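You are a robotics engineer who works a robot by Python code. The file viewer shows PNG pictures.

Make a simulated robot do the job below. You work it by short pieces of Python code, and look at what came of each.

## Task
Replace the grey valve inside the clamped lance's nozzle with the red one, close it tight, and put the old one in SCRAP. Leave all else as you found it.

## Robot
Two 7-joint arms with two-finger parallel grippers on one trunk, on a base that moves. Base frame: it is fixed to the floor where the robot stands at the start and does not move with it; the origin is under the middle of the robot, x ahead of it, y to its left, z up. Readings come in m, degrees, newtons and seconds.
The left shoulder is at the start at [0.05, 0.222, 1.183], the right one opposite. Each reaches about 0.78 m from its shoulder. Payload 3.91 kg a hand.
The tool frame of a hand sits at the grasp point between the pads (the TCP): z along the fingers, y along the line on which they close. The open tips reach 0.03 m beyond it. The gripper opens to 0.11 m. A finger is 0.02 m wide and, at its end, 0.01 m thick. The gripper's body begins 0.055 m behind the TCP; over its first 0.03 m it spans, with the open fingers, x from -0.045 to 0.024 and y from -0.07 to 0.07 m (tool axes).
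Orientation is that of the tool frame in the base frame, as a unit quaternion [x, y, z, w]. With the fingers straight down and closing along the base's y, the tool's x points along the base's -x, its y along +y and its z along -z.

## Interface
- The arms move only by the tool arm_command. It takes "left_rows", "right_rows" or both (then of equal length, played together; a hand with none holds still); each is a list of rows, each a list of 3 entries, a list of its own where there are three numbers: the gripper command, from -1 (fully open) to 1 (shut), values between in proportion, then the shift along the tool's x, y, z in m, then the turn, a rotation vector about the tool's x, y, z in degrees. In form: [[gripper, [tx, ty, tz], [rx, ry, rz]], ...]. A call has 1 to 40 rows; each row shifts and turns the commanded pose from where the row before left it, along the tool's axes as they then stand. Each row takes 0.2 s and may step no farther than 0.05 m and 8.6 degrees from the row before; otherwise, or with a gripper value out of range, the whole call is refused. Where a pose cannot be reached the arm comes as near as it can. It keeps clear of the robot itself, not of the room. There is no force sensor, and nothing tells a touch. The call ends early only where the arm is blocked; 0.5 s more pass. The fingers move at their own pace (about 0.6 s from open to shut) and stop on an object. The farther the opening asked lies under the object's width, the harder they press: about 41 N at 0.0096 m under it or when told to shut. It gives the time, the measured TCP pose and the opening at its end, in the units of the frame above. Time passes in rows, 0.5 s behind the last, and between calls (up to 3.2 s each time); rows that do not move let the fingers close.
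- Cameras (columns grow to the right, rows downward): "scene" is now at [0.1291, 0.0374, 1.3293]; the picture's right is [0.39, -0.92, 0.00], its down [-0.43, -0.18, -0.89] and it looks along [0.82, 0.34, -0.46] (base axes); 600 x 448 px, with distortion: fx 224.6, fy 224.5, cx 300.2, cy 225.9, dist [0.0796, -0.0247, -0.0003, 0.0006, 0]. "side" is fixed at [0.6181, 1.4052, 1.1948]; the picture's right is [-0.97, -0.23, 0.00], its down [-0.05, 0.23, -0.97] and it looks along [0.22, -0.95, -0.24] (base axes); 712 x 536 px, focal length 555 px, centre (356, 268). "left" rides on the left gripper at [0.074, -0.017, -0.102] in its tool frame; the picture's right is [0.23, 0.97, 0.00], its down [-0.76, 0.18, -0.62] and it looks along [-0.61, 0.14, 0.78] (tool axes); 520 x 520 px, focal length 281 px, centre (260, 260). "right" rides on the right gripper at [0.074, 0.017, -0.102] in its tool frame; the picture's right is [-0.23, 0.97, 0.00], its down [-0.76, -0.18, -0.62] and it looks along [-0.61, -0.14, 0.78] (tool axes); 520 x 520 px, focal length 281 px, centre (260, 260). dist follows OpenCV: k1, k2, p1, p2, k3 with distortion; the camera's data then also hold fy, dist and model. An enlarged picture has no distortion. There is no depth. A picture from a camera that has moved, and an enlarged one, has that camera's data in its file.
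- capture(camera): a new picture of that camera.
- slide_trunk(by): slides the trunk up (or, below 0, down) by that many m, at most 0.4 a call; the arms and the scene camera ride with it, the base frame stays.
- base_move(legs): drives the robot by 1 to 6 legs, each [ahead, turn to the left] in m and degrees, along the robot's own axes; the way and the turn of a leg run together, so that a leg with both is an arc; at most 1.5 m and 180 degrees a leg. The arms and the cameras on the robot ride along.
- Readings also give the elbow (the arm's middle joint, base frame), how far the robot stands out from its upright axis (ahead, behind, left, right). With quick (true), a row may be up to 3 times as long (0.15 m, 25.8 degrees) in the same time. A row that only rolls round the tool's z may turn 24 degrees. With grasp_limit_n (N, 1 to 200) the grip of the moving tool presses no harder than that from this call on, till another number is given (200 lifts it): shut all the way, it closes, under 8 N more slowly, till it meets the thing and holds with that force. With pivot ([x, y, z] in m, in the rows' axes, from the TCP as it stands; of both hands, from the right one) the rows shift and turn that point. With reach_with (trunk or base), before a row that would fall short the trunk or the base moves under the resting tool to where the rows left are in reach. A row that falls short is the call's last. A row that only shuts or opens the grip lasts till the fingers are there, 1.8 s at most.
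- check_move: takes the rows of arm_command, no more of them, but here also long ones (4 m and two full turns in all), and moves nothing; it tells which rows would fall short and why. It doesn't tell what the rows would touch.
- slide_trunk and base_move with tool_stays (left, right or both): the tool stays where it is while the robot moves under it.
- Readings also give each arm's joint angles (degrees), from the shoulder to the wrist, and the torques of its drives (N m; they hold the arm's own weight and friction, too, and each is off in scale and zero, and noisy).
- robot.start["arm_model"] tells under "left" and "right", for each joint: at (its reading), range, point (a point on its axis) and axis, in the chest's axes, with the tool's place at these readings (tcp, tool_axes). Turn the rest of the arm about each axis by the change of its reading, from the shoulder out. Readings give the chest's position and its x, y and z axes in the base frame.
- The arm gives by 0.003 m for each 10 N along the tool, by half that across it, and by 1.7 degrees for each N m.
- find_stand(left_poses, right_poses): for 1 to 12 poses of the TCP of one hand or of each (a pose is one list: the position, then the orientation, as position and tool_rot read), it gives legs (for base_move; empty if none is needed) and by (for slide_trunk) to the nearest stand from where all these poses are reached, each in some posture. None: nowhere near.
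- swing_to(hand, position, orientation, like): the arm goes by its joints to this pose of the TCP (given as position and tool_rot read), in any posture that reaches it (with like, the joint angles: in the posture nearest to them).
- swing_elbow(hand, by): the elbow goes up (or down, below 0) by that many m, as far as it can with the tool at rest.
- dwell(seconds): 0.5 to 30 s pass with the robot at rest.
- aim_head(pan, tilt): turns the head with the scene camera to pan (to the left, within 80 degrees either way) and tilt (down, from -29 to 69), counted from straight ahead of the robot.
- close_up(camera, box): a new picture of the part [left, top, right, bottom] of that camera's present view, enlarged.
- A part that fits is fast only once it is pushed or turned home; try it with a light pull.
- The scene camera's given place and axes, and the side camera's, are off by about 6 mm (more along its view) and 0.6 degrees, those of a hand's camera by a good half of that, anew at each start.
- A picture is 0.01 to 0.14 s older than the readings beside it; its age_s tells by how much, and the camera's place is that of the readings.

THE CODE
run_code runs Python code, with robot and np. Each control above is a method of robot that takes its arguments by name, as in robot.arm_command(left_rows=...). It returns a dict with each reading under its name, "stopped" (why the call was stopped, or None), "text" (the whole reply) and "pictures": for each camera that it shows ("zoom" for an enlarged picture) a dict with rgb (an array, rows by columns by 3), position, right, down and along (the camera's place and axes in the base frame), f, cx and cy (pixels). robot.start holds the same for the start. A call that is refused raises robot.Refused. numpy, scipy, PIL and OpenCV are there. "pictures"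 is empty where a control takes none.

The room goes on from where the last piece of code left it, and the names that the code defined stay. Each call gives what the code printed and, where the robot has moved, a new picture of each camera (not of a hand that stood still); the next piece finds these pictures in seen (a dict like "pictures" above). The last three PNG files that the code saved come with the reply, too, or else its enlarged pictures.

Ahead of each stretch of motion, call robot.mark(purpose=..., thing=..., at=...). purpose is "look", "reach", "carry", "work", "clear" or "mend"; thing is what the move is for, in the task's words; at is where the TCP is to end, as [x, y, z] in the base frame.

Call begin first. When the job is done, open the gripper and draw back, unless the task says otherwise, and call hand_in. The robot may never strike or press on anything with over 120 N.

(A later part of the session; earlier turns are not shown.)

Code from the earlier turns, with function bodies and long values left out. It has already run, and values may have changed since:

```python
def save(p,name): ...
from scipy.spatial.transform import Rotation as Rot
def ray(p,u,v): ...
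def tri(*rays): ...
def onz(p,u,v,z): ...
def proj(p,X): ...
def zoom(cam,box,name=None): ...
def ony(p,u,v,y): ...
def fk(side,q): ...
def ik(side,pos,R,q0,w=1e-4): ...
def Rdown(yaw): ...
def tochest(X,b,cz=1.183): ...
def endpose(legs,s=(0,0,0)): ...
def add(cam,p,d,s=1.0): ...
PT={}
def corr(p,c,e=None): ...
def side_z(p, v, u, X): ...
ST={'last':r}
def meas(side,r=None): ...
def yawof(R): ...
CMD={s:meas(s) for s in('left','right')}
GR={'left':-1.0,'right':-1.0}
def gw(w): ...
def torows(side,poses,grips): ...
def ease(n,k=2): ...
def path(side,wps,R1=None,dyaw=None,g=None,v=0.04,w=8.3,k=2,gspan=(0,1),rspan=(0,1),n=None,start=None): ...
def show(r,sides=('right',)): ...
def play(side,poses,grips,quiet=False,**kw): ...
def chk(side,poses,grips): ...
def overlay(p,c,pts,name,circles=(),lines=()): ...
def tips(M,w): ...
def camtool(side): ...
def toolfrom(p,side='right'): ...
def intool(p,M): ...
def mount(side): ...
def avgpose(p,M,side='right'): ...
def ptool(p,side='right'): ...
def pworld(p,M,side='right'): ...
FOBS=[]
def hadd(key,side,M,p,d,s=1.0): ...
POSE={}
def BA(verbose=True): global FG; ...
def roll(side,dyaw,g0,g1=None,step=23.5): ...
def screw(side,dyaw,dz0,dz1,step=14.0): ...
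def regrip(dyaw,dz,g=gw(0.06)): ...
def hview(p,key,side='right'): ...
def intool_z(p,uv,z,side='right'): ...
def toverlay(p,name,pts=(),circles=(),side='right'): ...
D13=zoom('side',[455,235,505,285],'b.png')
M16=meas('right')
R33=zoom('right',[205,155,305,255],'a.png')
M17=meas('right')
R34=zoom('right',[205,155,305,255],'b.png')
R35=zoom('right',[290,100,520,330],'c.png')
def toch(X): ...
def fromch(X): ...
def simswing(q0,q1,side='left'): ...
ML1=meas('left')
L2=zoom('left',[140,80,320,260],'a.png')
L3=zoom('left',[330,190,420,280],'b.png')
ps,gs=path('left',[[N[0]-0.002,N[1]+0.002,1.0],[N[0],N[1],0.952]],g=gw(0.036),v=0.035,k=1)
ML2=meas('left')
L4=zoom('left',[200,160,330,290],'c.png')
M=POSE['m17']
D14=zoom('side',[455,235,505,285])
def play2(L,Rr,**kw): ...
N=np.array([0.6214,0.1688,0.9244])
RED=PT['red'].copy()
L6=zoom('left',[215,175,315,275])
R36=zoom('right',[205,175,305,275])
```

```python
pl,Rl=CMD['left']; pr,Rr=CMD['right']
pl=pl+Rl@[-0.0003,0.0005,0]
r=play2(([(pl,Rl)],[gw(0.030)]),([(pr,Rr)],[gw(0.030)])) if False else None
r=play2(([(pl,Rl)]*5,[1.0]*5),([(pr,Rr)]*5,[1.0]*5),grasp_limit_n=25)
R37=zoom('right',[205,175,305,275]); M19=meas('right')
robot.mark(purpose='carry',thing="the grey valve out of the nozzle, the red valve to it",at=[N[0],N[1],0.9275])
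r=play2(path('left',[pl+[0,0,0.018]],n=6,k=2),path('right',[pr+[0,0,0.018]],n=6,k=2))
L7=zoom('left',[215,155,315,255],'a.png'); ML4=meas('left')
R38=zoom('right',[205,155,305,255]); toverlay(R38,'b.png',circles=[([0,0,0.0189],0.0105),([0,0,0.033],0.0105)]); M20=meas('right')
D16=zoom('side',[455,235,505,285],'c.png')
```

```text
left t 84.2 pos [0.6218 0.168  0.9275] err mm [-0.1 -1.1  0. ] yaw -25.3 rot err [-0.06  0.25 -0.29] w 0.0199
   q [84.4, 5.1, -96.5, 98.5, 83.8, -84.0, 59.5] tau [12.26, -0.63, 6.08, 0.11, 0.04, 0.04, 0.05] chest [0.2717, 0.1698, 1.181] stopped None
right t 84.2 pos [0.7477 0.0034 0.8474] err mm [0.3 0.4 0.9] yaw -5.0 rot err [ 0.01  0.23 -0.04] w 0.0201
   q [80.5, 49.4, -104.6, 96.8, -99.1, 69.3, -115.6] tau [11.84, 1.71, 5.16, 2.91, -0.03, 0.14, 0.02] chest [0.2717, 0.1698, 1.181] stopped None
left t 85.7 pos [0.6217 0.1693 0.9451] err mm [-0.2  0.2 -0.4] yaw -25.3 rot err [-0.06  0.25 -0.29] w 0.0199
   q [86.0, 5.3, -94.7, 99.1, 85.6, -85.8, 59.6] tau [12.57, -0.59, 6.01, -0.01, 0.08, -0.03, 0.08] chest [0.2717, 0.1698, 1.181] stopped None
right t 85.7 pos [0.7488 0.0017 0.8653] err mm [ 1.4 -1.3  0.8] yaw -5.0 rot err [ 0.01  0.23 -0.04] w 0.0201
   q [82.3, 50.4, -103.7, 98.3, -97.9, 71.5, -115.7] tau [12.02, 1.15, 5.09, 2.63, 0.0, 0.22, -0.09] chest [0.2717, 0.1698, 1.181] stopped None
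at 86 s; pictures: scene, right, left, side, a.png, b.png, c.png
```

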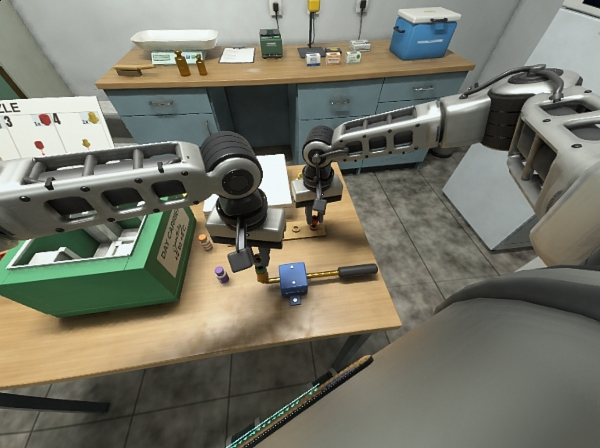

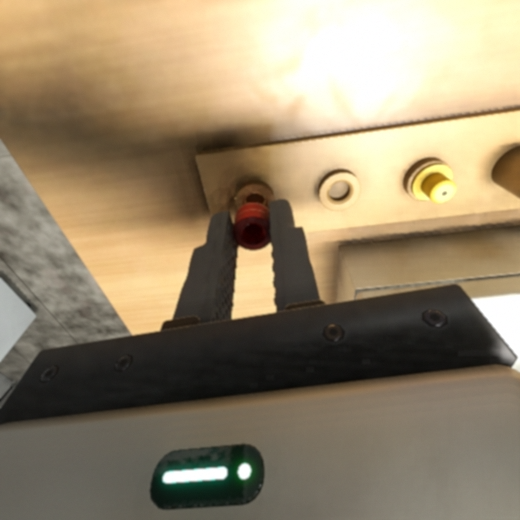

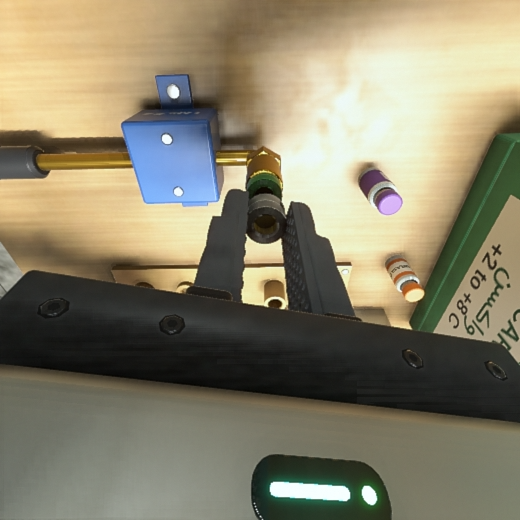

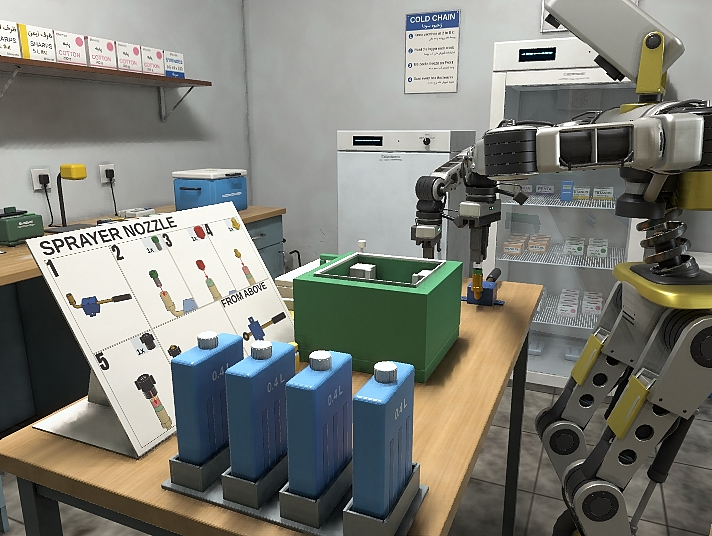

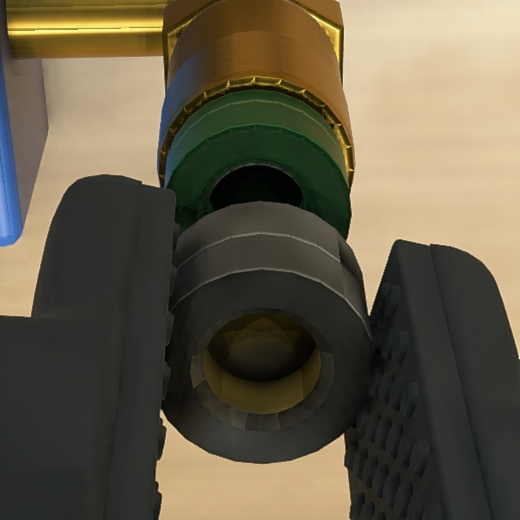

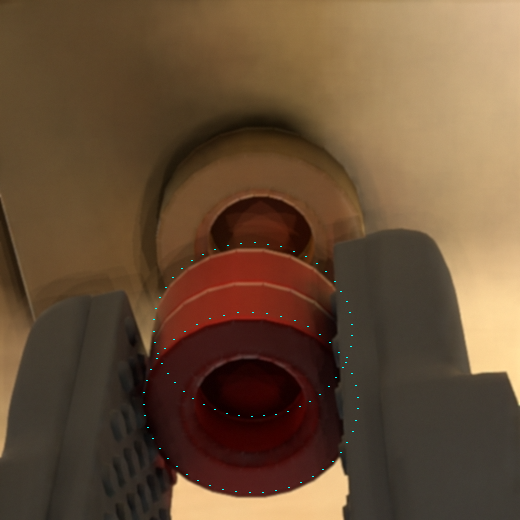

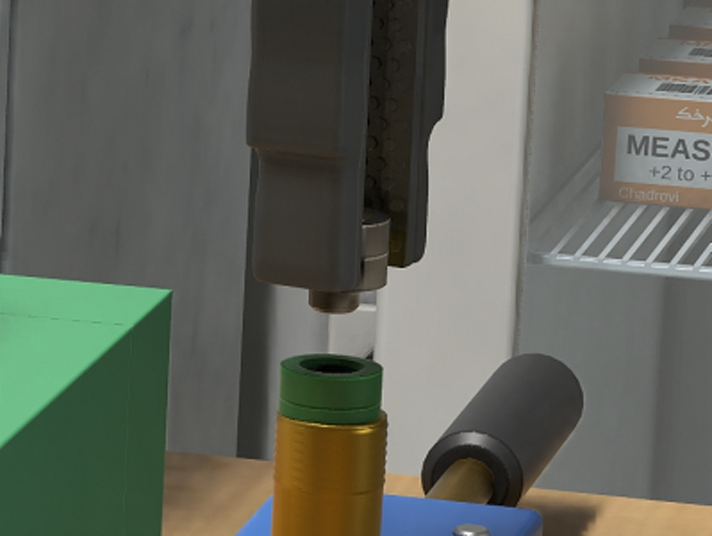

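```python
pl,Rl=CMD['left']; pr,Rr=CMD['right']
CMD['right']=(pr+[0.0007,-0.0004,0.0008],Rr)
Lp=path('left',[pl+[-0.003,0.02,0.07],[0.63,0.32,1.06],[0.735,0.62,1.06]],R1=Rdown(5),v=0.048,k=2)
n=len(Lp[0]); print(n)
Rp=path('right',[[0.735,0.02,0.912],[0.655,0.13,0.955],[N[0]+0.0003,N[1],0.9445]],R1=Rdown(-5),n=n,k=3)
print(robot.check_move(left_rows=torows('left',*Lp),right_rows=torows('right',*Rp))['text'])
print(min(np.linalg.norm(a[0]-b[0]) for a,b in zip(Lp[0],Rp[0])))
robot.mark(purpose='carry',thing="the red valve (into the nozzle); the grey one is held aside",at=[N[0],N[1],0.9275])
r=play2(Lp,Rp)
M21=meas('right'); ML5=meas('left')
R39=zoom('right',[205,155,305,255]); toverlay(R39,'a.png',circles=[([0,0,0.05],0.0105)])
D17=zoom('side',[455,235,505,285],'b.png'); R40=zoom('right',[120,80,250,210],'c.png')
```

```text
15
every row is in reach
0.2279298923151818
left t 89.2 pos [0.7346 0.6192 1.0589] err mm [-0.4 -0.8 -1.1] yaw 4.9 rot err [ 0.   -0.   -0.07] w 0.0199
   q [94.5, 50.2, -84.3, 68.5, 89.2, -99.6, 13.9] tau [13.39, -0.79, 5.34, -0.17, -0.08, 0.11, 0.08] chest [0.2725, 0.1698, 1.1841] stopped None
right t 89.2 pos [0.6217 0.1689 0.9446] err mm [0.  0.1 0.1] yaw -5.0 rot err [ 0.01  0.23 -0.04] w 0.0201
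   q [88.9, 27.6, -98.7, 116.7, -94.9, 82.2, -76.0] tau [11.21, 0.09, 5.18, 2.48, -0.09, 0.12, 0.09] chest [0.2725, 0.1698, 1.1841] stopped None
at 89 s; pictures: scene, right, left, side, a.png, b.png, c.png
```

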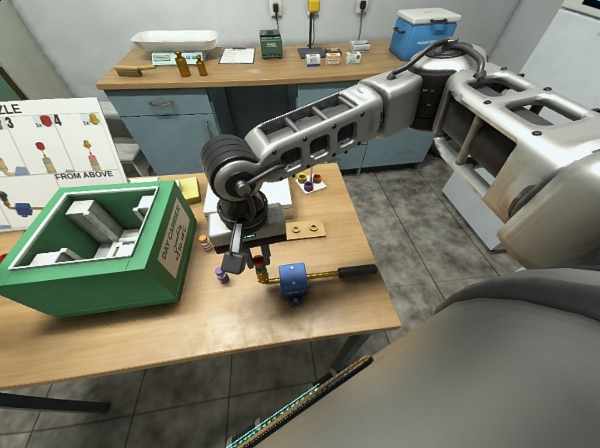

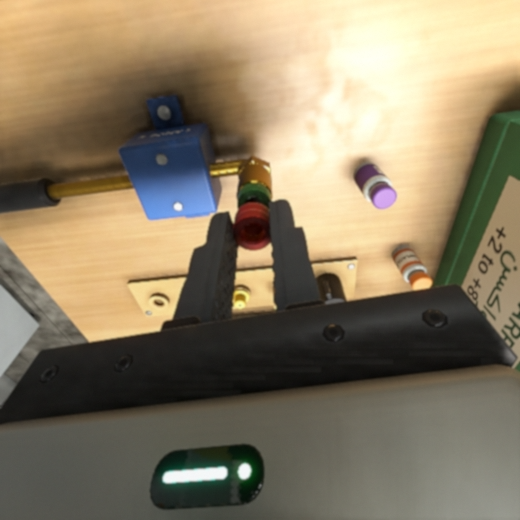

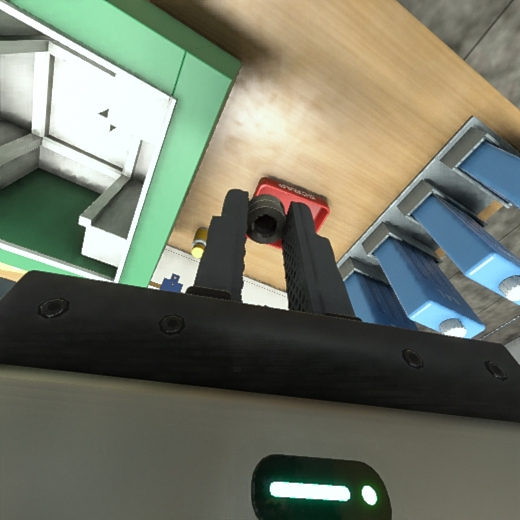

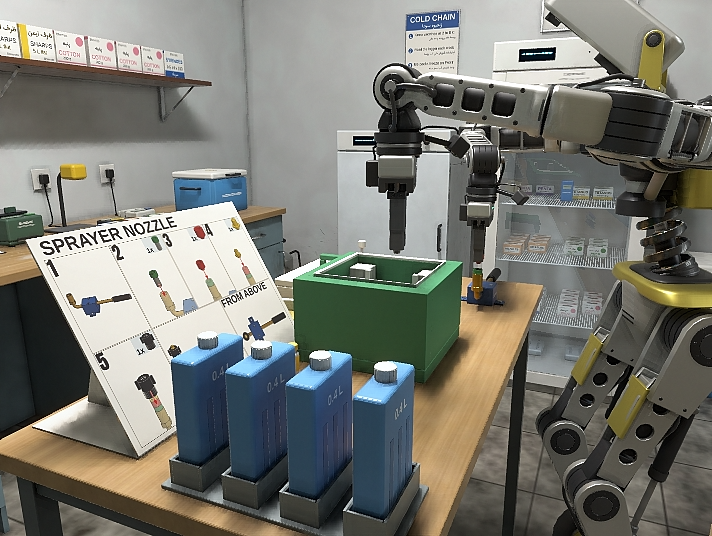

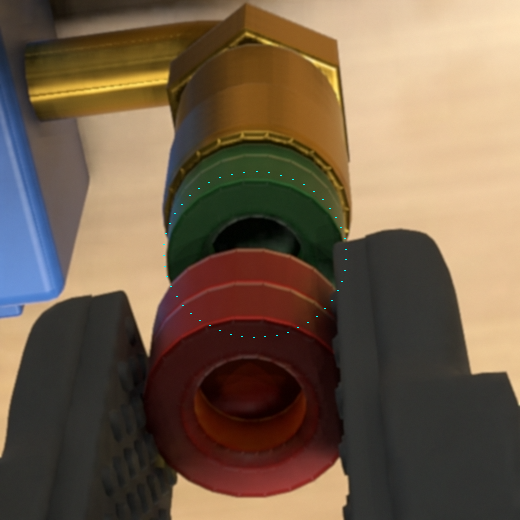

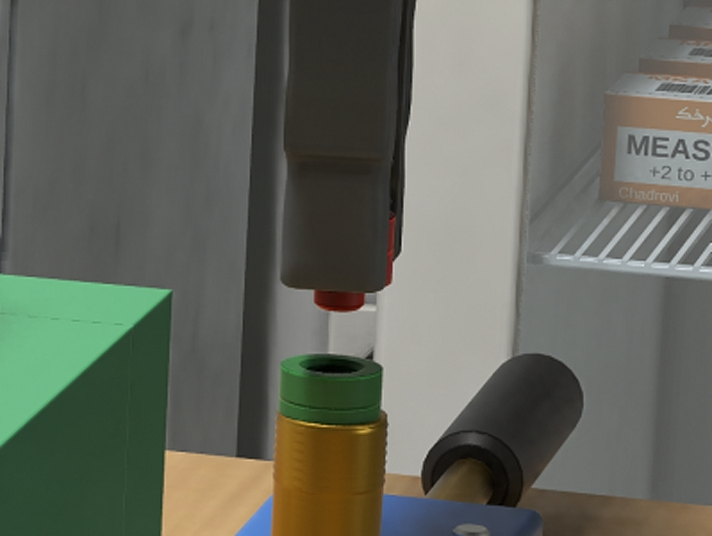

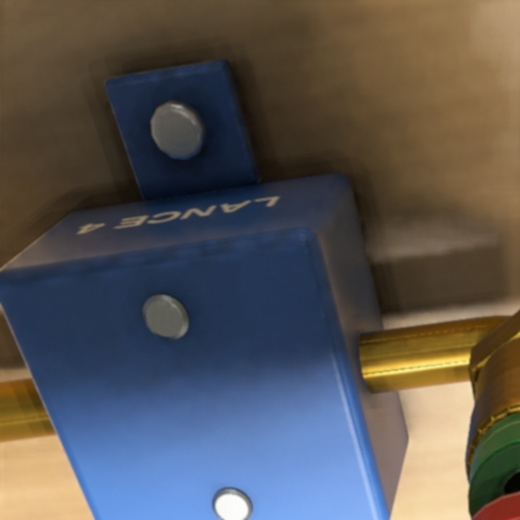

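```python
d=corr(D17,'side')
a=side_z(d,302,339.5,N); b=side_z(d,366,332,N); c=side_z(d,280,392,N); print(a,b,b-a,c)
L8=zoom('left',[220,150,350,280],'c.png')
p0,R0=CMD['right']
dxy=np.array([0.0008,0.0002,0])
ps,gs=path('right',[p0+dxy+[0,0,-0.007],p0+dxy+[0,0,-0.0185]],v=0.004,k=1)
r=play('right',ps,gs); M22=meas('right')
R41=zoom('right',[205,155,305,255],'a.png'); D18=zoom('side',[455,235,505,285],'b.png')
```

```text
[0.6212 0.1688 0.9083] [0.6221 0.1688 0.8946] [ 0.0008  0.     -0.0138] [0.6109 0.1688 0.9136]
right t 90.5 pos [0.6219 0.169  0.9274] err mm [-0.6 -0.   1.4] yaw -5.2 rot err [-0.11  0.12 -0.16] w 0.0201
   q [86.9, 27.4, -100.3, 115.8, -97.5, 80.6, -76.2] tau [10.52, -0.47, 4.69, 2.57, -0.12, 0.02, -0.04] chest [0.2724, 0.1698, 1.1842] stopped None
at 91 s; pictures: scene, right, side, c.png, a.png, b.png
```

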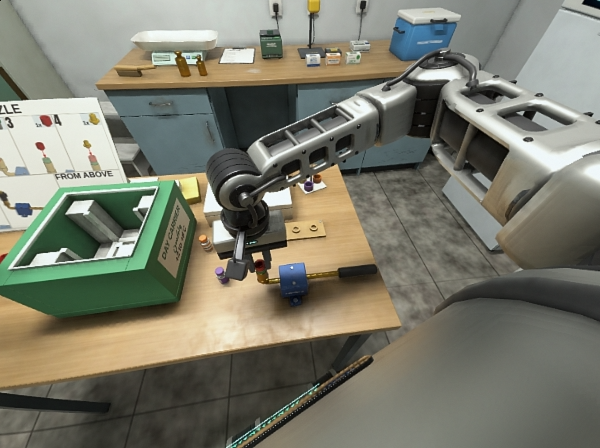

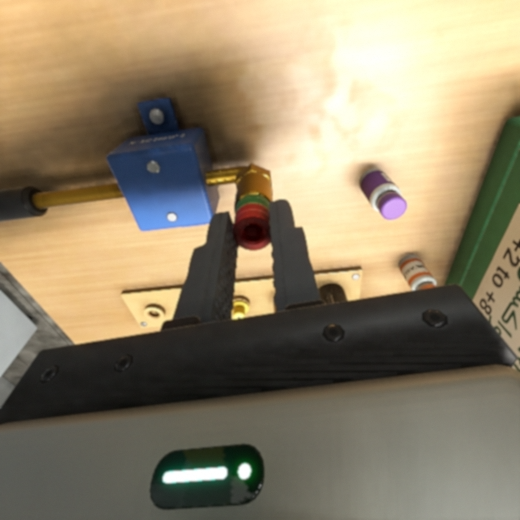

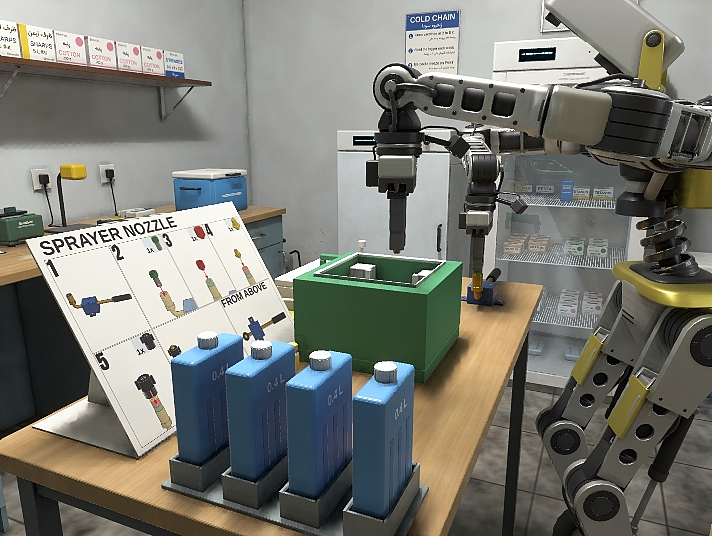

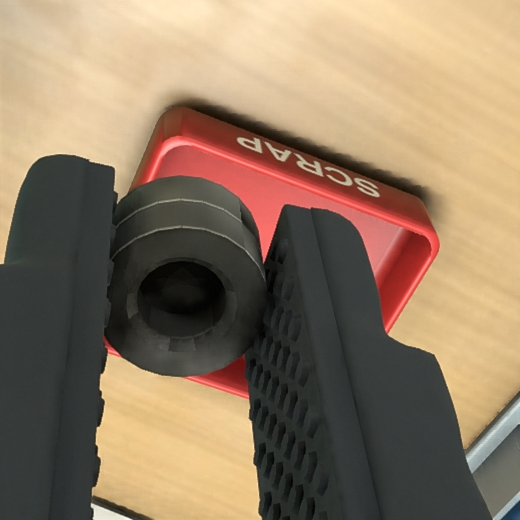

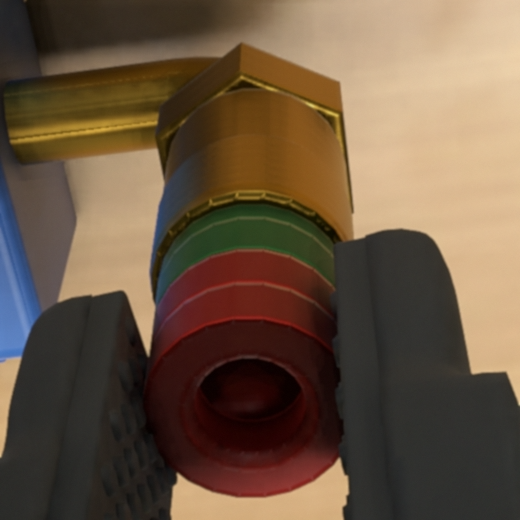

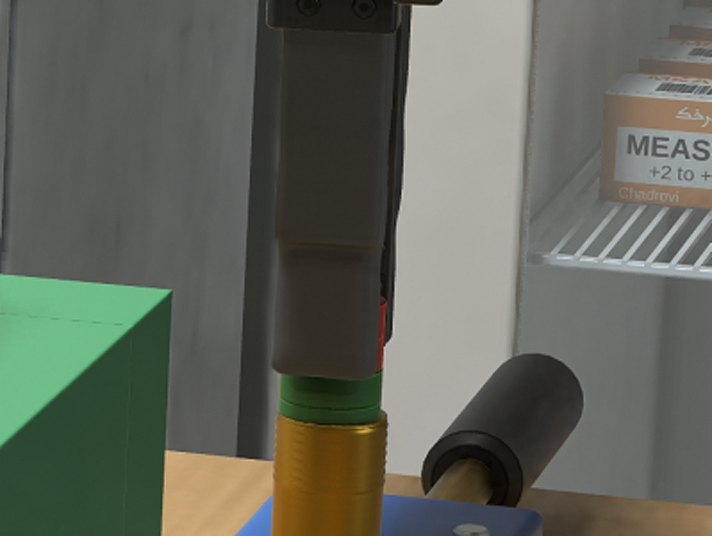

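```python
p0,R0=CMD['right']; p1=p0+[-0.0007,0,-0.0012]; p2=p0+[-0.0007,0,0.0005]
robot.mark(purpose='work',thing="the red valve (press home)",at=[float(a) for a in p1])
r=play('right',[(p1,R0),(p1,R0),(p2,R0)],[1.0]*3)
robot.mark(purpose='clear',thing="the red valve",at=[N[0],N[1],0.955])
ps,gs=[(p2,R0)],[gw(0.031)]; GR['right']=gw(0.031)
a,b=path('right',[p2+[0,0,0.028]],v=0.014,k=1)
r=play('right',ps+a,gs+b)
M23=meas('right'); R42=zoom('right',[205,155,305,255],'a.png'); D19=zoom('side',[455,235,505,285],'b.png')
T2=PT['tip2'].copy()
robot.mark(purpose='reach',thing="the yellow tip",at=[T2[0],T2[1],0.849])
p0=CMD['right'][0]
ps,gs=path('right',[p0+[0.04,-0.018,0.004],[T2[0]-0.02,T2[1]+0.008,0.915],[T2[0],T2[1],0.872]],g=gw(0.023),v=0.035,k=1)
r=play('right',ps,gs)
M24=meas('right'); R43=zoom('right',[205,155,305,255],'c.png'); R44=seen_=robot.capture(camera='right')['pictures']['right']
```

```text
right t 91.6 pos [0.622  0.1684 0.9257] err mm [ 0.2 -0.6 -0.8] yaw -5.0 rot err [-0.1   0.23 -0.04] w 0.0201
   q [86.9, 27.6, -100.3, 116.1, -97.5, 80.6, -76.2] tau [11.28, 0.7, 4.99, 2.96, 0.0, 0.17, 0.03] chest [0.2724, 0.1698, 1.1841] stopped None
right t 93.0 pos [0.6222 0.168  0.9538] err mm [ 0.4 -1.  -0.7] yaw -5.0 rot err [-0.1   0.23 -0.04] w 0.0312
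   q [89.7, 28.0, -97.6, 117.2, -93.7, 83.2, -76.1] tau [11.47, 0.79, 5.04, 2.56, -0.02, 0.18, -0.02] chest [0.2725, 0.1698, 1.1841] stopped None
right t 95.2 pos [0.7658 0.1016 0.8709] err mm [-0.4  0.6 -1.1] yaw -5.2 rot err [-0.21  0.35 -0.16] w 0.0231
   q [82.4, 32.6, -102.5, 87.6, -95.7, 73.5, -109.1] tau [13.71, 0.79, 5.36, 2.97, -0.07, 0.18, 0.06] chest [0.2725, 0.1698, 1.1846] stopped None
at 95 s; pictures: scene, right, side, a.png, b.png, c.png
```

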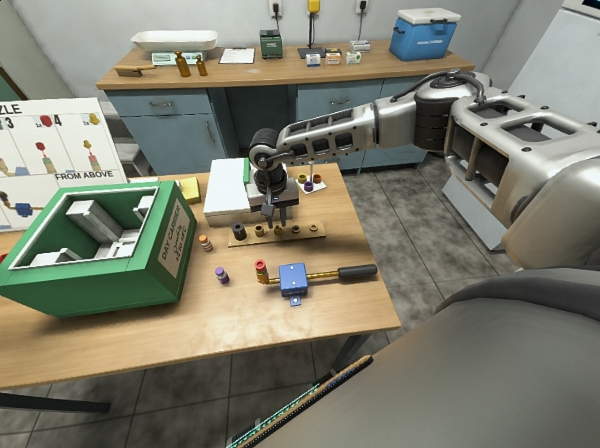

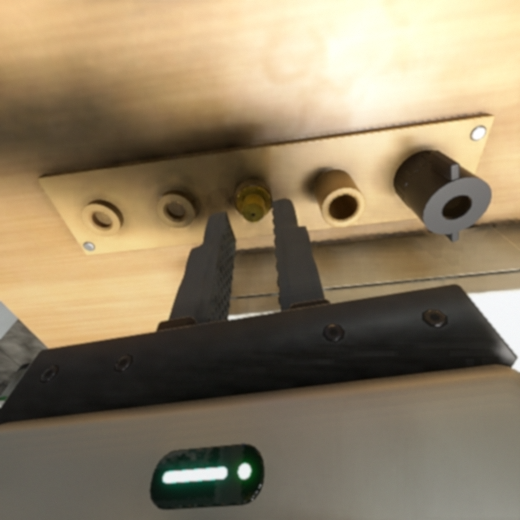

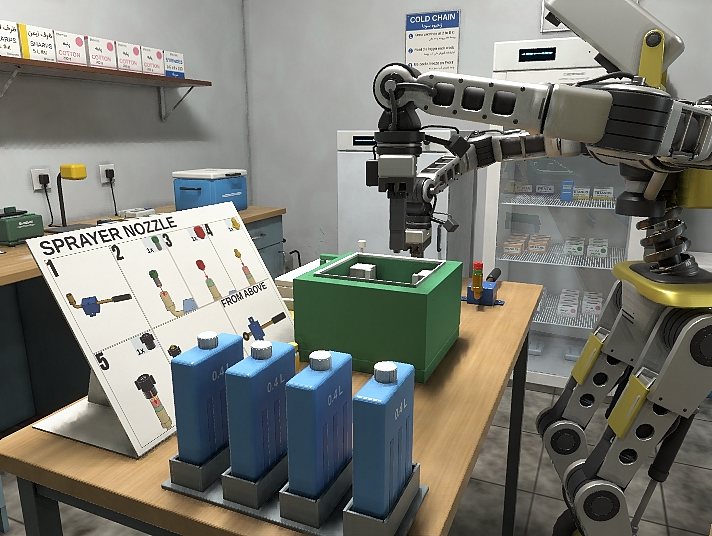

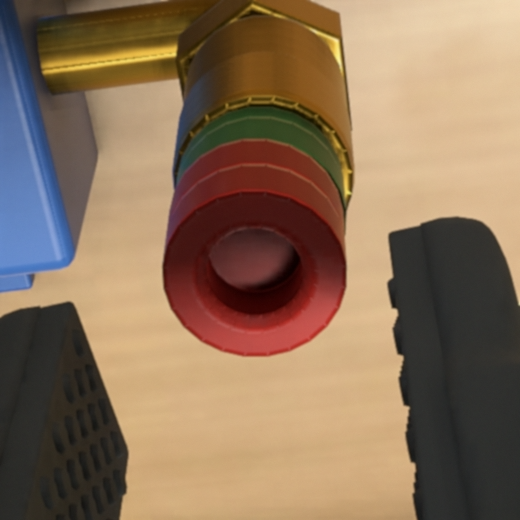

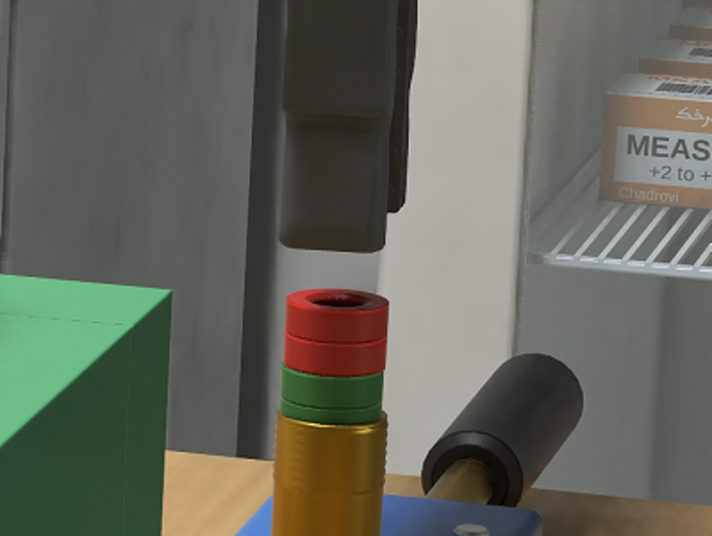

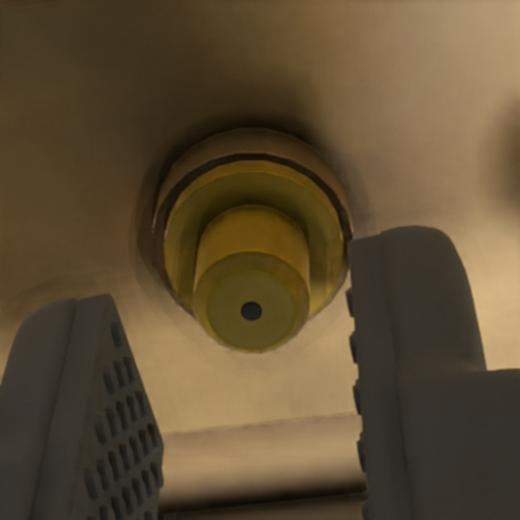

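```python
hadd('m24','right',M24,R43,dict(tip2=(251.5,311)),1.5)
hadd('m24','right',M24,R44,dict(rs1=(479,133),rs2=(89,246),cup=(343.5,207.5),captop=(457,206.5),r3=(175,210)),0.8)
BA(False); M=POSE['m24']; T2=PT['tip2'].copy()
print(M[0],T2,'in tool',M[1].T@(T2-M[0]))
CMD['right']=(M[0].copy(),Rot.from_rotvec([-0.1,0.25,-0.1],degrees=True).as_matrix()@Rdown(-5))
ps,gs=path('right',[[T2[0],T2[1],T2[2]+0.0192]],R1=Rdown(-5),g=gw(0.02),v=0.008,k=1)
r=play('right',ps,gs)
R45=zoom('right',[205,175,305,275]); toverlay(R45,'a.png',pts=[[0,0,0.019]],circles=[([0,0,0.032],0.0105)])
```

```text
res (0, 'scene', 'cup') [0.4 2.8]
  res ('m1', 'bs') [-0.1 -2.2]
[0.7656 0.1019 0.8703] [0.7664 0.1011 0.8304] in tool [-0.0011 -0.0005  0.0399]
right t 96.3 pos [0.7661 0.1012 0.8499] err mm [-0.3  0.1  0.3] yaw -5.0 rot err [-0.01 -0.23 -0.04] w 0.0203
   q [80.2, 31.9, -103.3, 85.8, -97.5, 71.1, -109.4] tau [13.31, 0.56, 5.01, 2.76, -0.11, 0.08, 0.01] chest [0.2725, 0.1699, 1.1846] stopped None
at 96 s; pictures: scene, right, side, a.png
```

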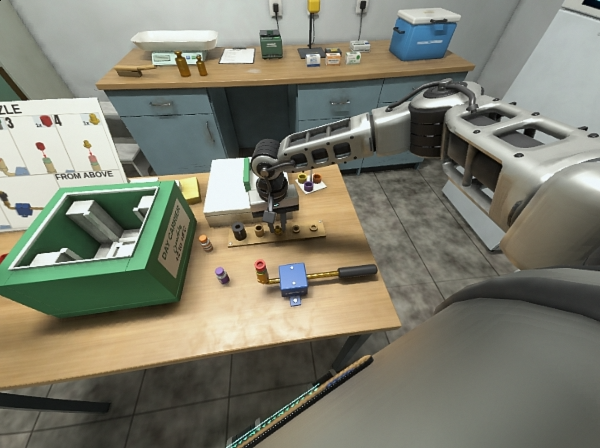

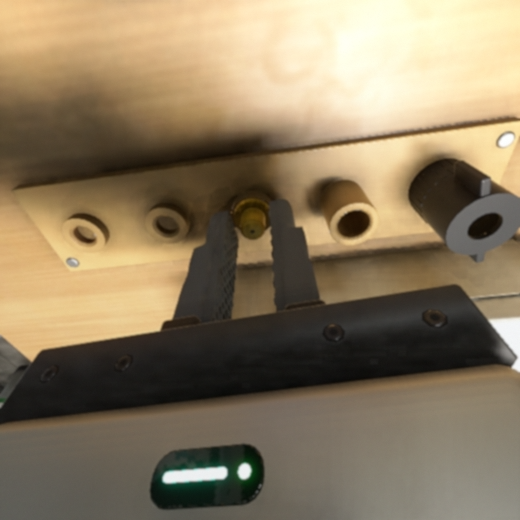

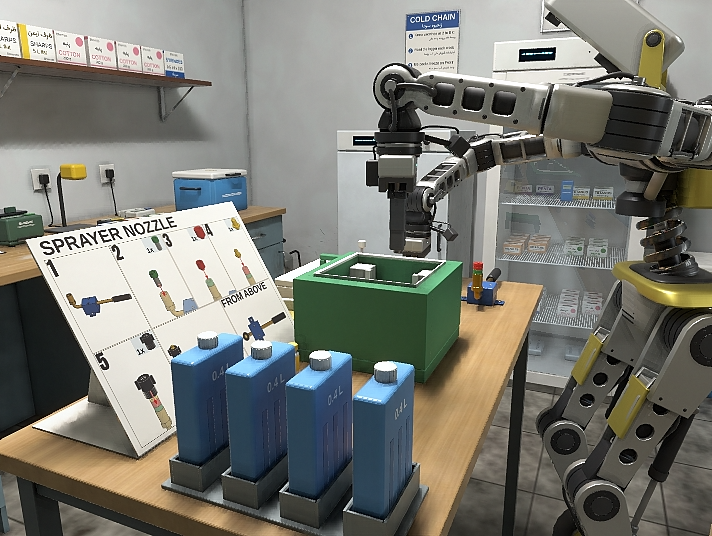

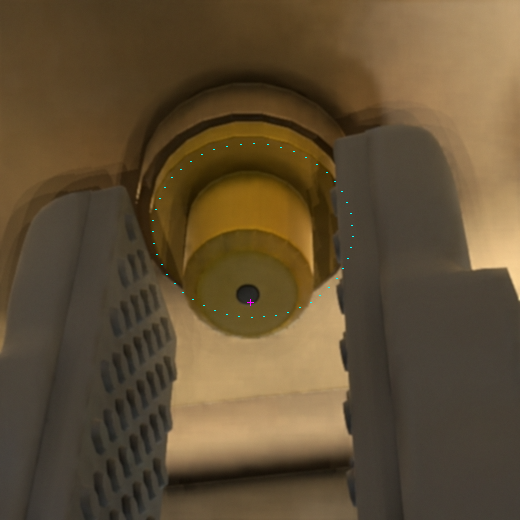

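```python
p0,R0=CMD['right']
r=play('right',[(p0,R0)],[1.0],grasp_limit_n=25,quiet=True); print(r['right_grip_width'])
robot.mark(purpose='carry',thing="the yellow tip (into the red valve)",at=[N[0],N[1],0.9435])
a,b=path('right',[p0+[0,0,0.014]],n=3,k=1)
ps,gs=path('right',[p0+[-0.015,0.007,0.065],[0.665,0.148,0.968],[N[0]+0.0005,N[1],0.9595]],v=0.035,k=2,start=a[-1])
r=play('right',a+ps,b+gs); M25=meas('right')
R46=zoom('right',[205,155,305,255]); toverlay(R46,'a.png',pts=[[0,0,0.019]],circles=[([0,0,0.051],0.0105)])
D20=zoom('side',[455,235,505,285],'b.png')
```

```text
0.0113
right t 100.0 pos [0.6229 0.1673 0.961 ] err mm [ 1.  -1.5  1.5] yaw -5.0 rot err [-0.12 -0.22 -0.04] w 0.0118
   q [90.5, 28.1, -97.2, 117.6, -93.1, 83.7, -75.9] tau [10.89, 0.65, 5.15, 2.55, -0.01, 0.11, -0.02] chest [0.2724, 0.1698, 1.1846] stopped None
at 100 s; pictures: scene, right, side, a.png, b.png
```

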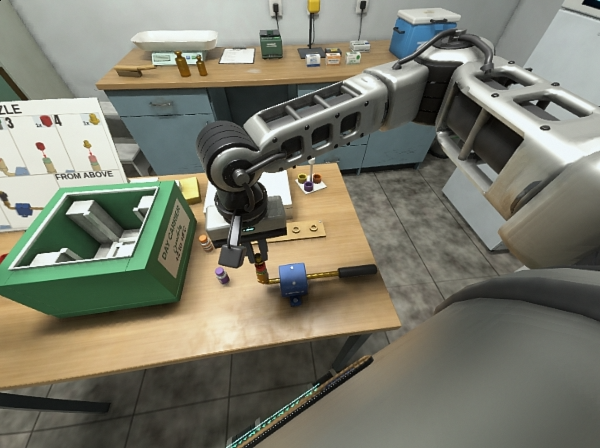

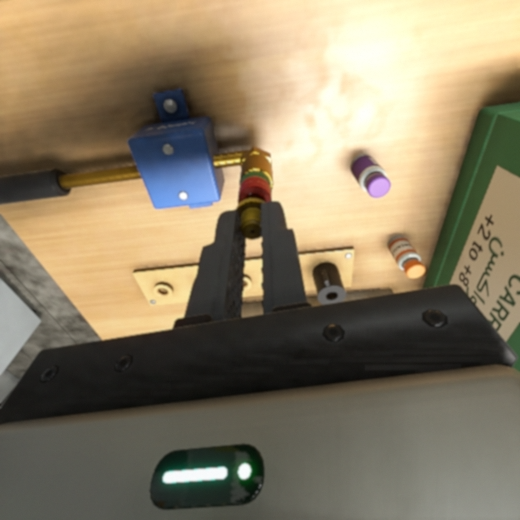

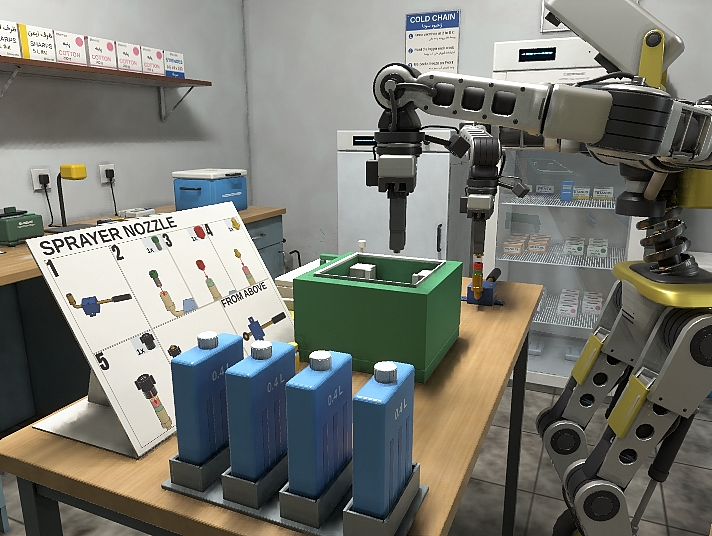

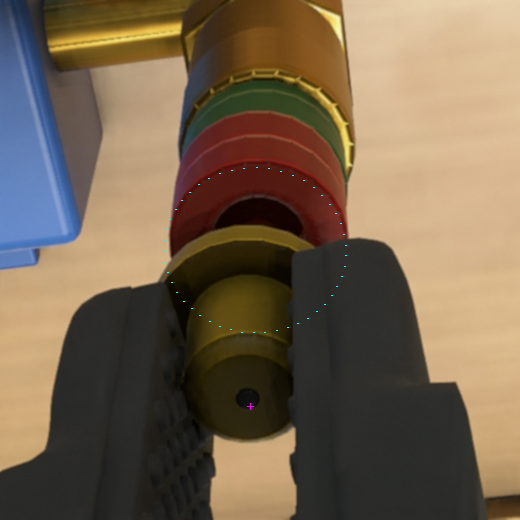

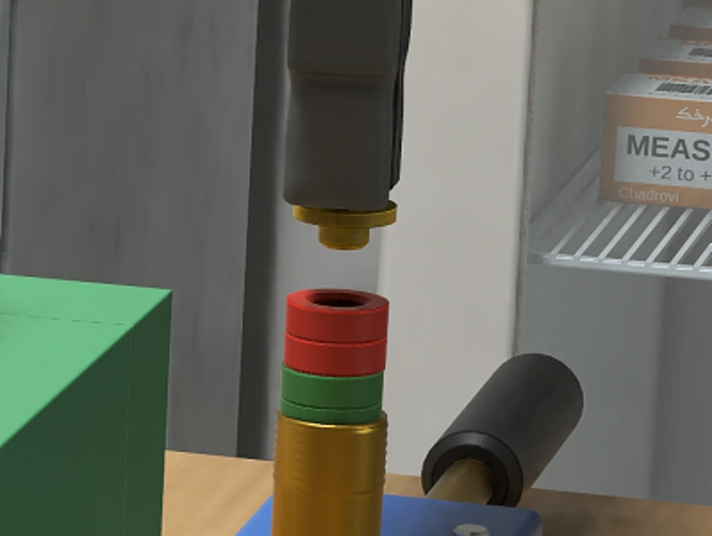

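```python
d=corr(D20,'side'); print(side_z(d,240,344,N),side_z(d,300,338,N),side_z(d,217,345,N))
p0,R0=CMD['right']; dxy=np.array([0.0006,0.0006,0])
ps,gs=path('right',[p0+dxy+[0,0,-0.008],p0+dxy+[0,0,-0.0195]],v=0.004,k=1)
r=play('right',ps,gs); M26=meas('right')
R47=zoom('right',[205,155,305,255],'a.png'); D21=zoom('side',[455,235,505,285],'b.png')
```

```text
[0.621  0.1688 0.9216] [0.6216 0.1688 0.9088] [0.6211 0.1688 0.9265]
right t 101.4 pos [0.623  0.168  0.9443] err mm [ 0.5 -1.4  4.3] yaw -5.0 rot err [-0.01 -0.34 -0.04] w 0.0118
   q [88.5, 27.7, -98.7, 116.7, -95.7, 82.3, -76.1] tau [8.83, -0.38, 3.34, 2.14, -0.21, -0.17, -0.02] chest [0.2718, 0.1693, 1.1843] stopped None
at 101 s; pictures: scene, right, side, a.png, b.png
```

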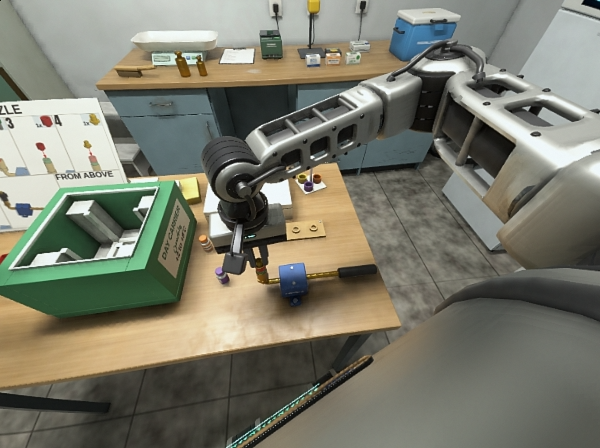

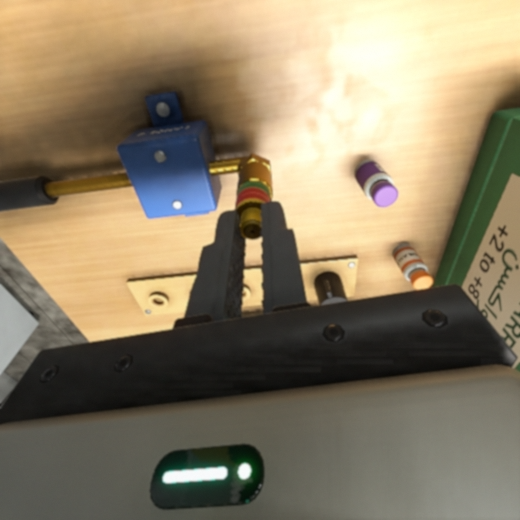

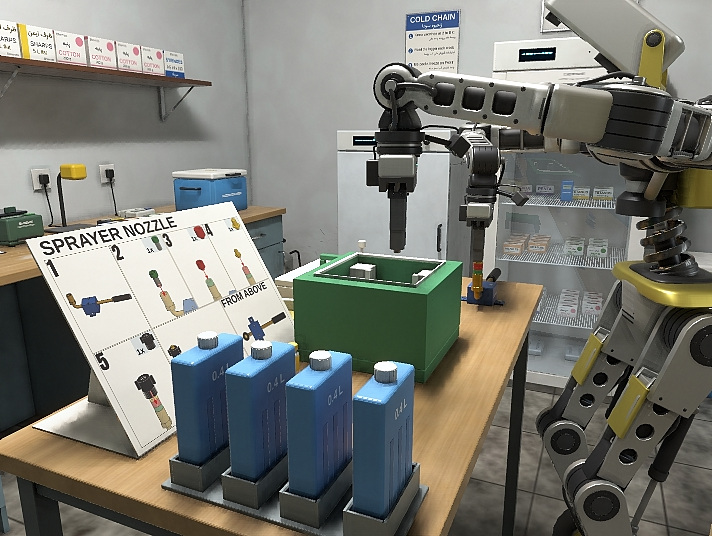

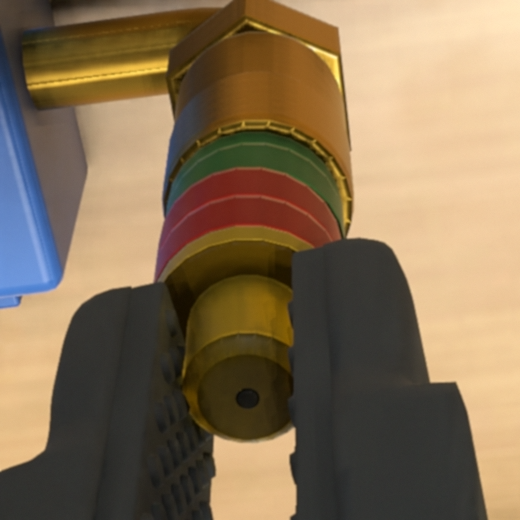

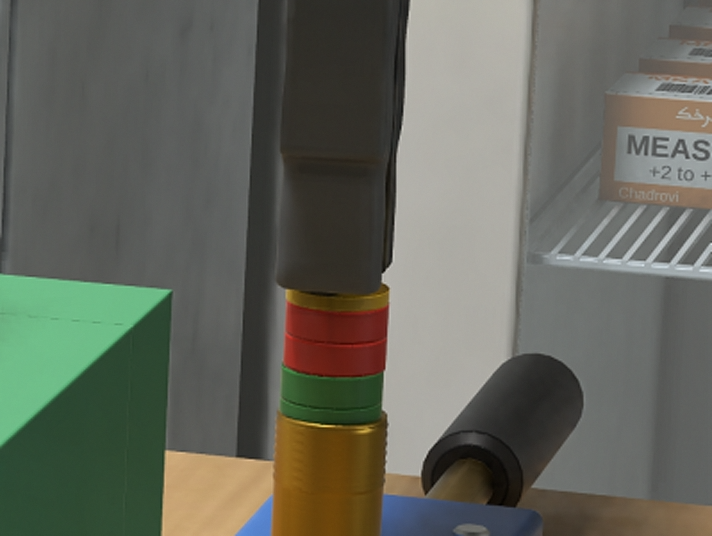

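```python
p0,R0=CMD['right']; p1=p0+[0,0,0.0015]
robot.mark(purpose='clear',thing="the yellow tip",at=[N[0],N[1],0.968])
ps,gs=[(p1,R0),(p1,R0)],[1.0,gw(0.026)]; GR['right']=gw(0.026)
a,b=path('right',[p1+[0,0,0.024]],v=0.012,k=1,start=(p1,R0))
r=play('right',ps+a,gs+b,grasp_limit_n=200)
M27=meas('right'); R48=zoom('right',[200,160,310,270],'a.png'); D22=zoom('side',[455,235,505,285],'b.png')
CP=PT['captop'].copy()
CMD['right']=(0.5*(CMD['right'][0]+[0.001,-0.001,0.002]+M27[0]),R0)
robot.mark(purpose='reach',thing="the nozzle's cap",at=[CP[0],CP[1],0.8425])
p0=CMD['right'][0]
ps,gs=path('right',[p0+[0.045,0.008,0.002],[CP[0]-0.018,CP[1]-0.003,0.925],[CP[0],CP[1],0.89]],g=gw(0.042),v=0.035,k=1)
r=play('right',ps,gs)
M28=meas('right'); R49=zoom('right',[160,100,360,300],'c.png')
```

```text
right t 103.3 pos [0.6214 0.1673 0.9666] err mm [-1.1 -2.1  1.1] yaw -5.0 rot err [-0.01 -0.23 -0.04] w 0.0256
   q [90.8, 28.2, -96.5, 117.6, -92.4, 84.4, -76.0] tau [11.89, 1.18, 5.12, 2.72, -0.03, 0.2, 0.04] chest [0.2723, 0.1694, 1.1841] stopped None
right t 105.5 pos [0.7852 0.2003 0.8892] err mm [ 0.8 -0.5 -0.8] yaw -4.8 rot err [-0.12 -0.11  0.19] w 0.0416
   q [82.6, 14.5, -98.8, 70.5, -93.4, 77.6, -108.9] tau [15.4, 0.2, 4.9, 2.74, -0.04, 0.18, 0.02] chest [0.2732, 0.1691, 1.183] stopped None
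at 106 s; pictures: scene, right, side, a.png, b.png, c.png
```

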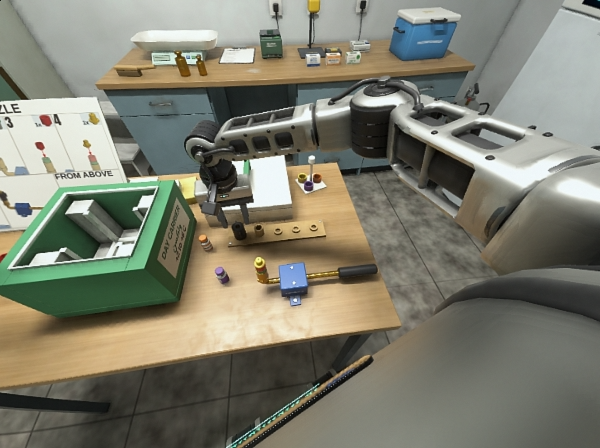

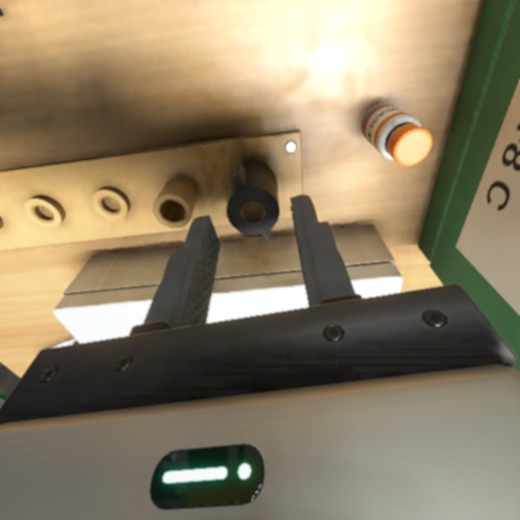

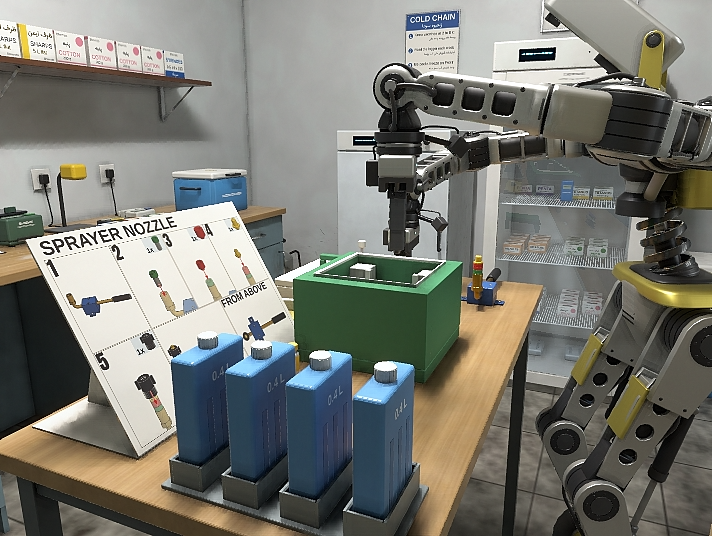

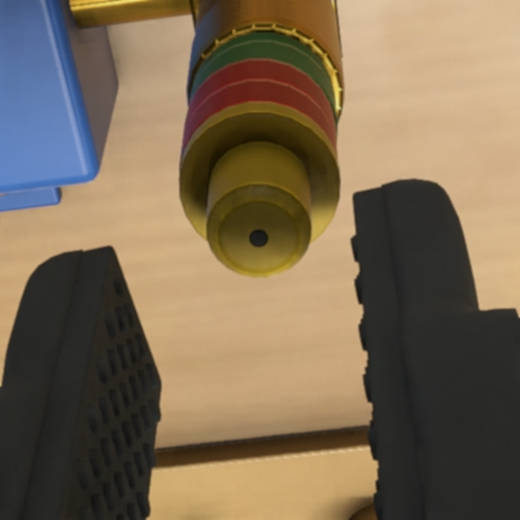

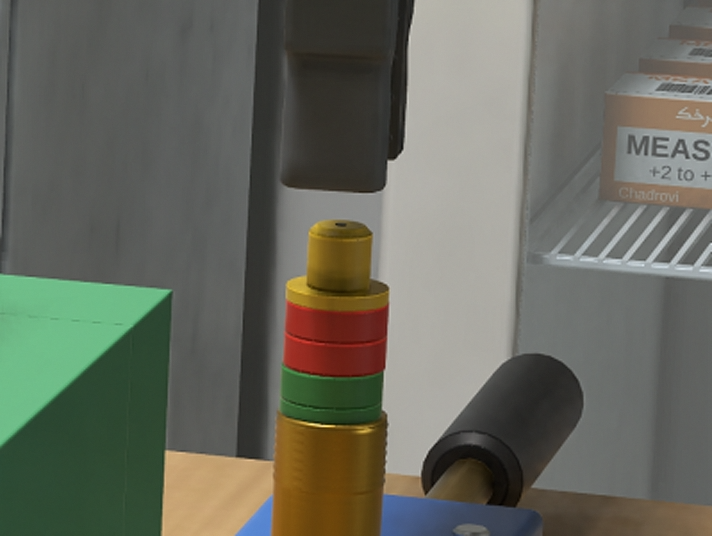

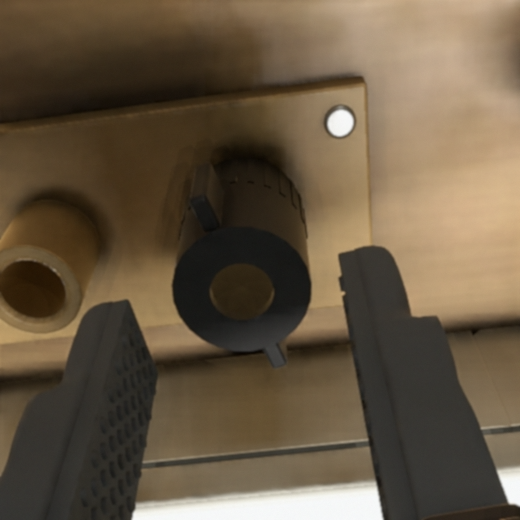

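```python
hadd('m28','right',M28,R49,dict(captop=(241.5,290.5),rs1=(340,122),cup=(33,288.5)),1.5)
BA(False); M=POSE['m28']; CP=PT['captop'].copy()
print(M[0],CP,'in tool',M[1].T@(CP-M[0]))
CMD['right']=(M[0].copy(),Rot.from_rotvec([-0.05,-0.1,0.05],degrees=True).as_matrix()@Rdown(-5))
ps,gs=path('right',[[CP[0],CP[1],0.8425]],R1=Rdown(-5),g=gw(0.039),v=0.016,k=1)
r=play('right',ps,gs); M29=meas('right')
R50=zoom('right',[180,160,360,340]); toverlay(R50,'a.png',circles=[([0,0,-0.0058],0.0153),([0,0,0.0347],0.0153)])
```

```text
res (0, 'scene', 'cup') [0.4 2.8]
  res ('m1', 'bs') [-0.1 -2.2]
[0.7847 0.2012 0.8893] [0.7844 0.2008 0.8484] in tool [ 0.0004 -0.0004  0.0409]
right t 106.9 pos [0.784  0.2007 0.8424] err mm [-0.4 -0.1 -0.1] yaw -4.8 rot err [-0.   -0.    0.19] w 0.0398
   q [77.8, 12.5, -100.6, 65.9, -95.8, 73.2, -110.5] tau [14.54, 0.37, 4.61, 3.05, -0.06, 0.17, 0.1] chest [0.2732, 0.1691, 1.183] stopped None
at 107 s; pictures: scene, right, side, a.png
```

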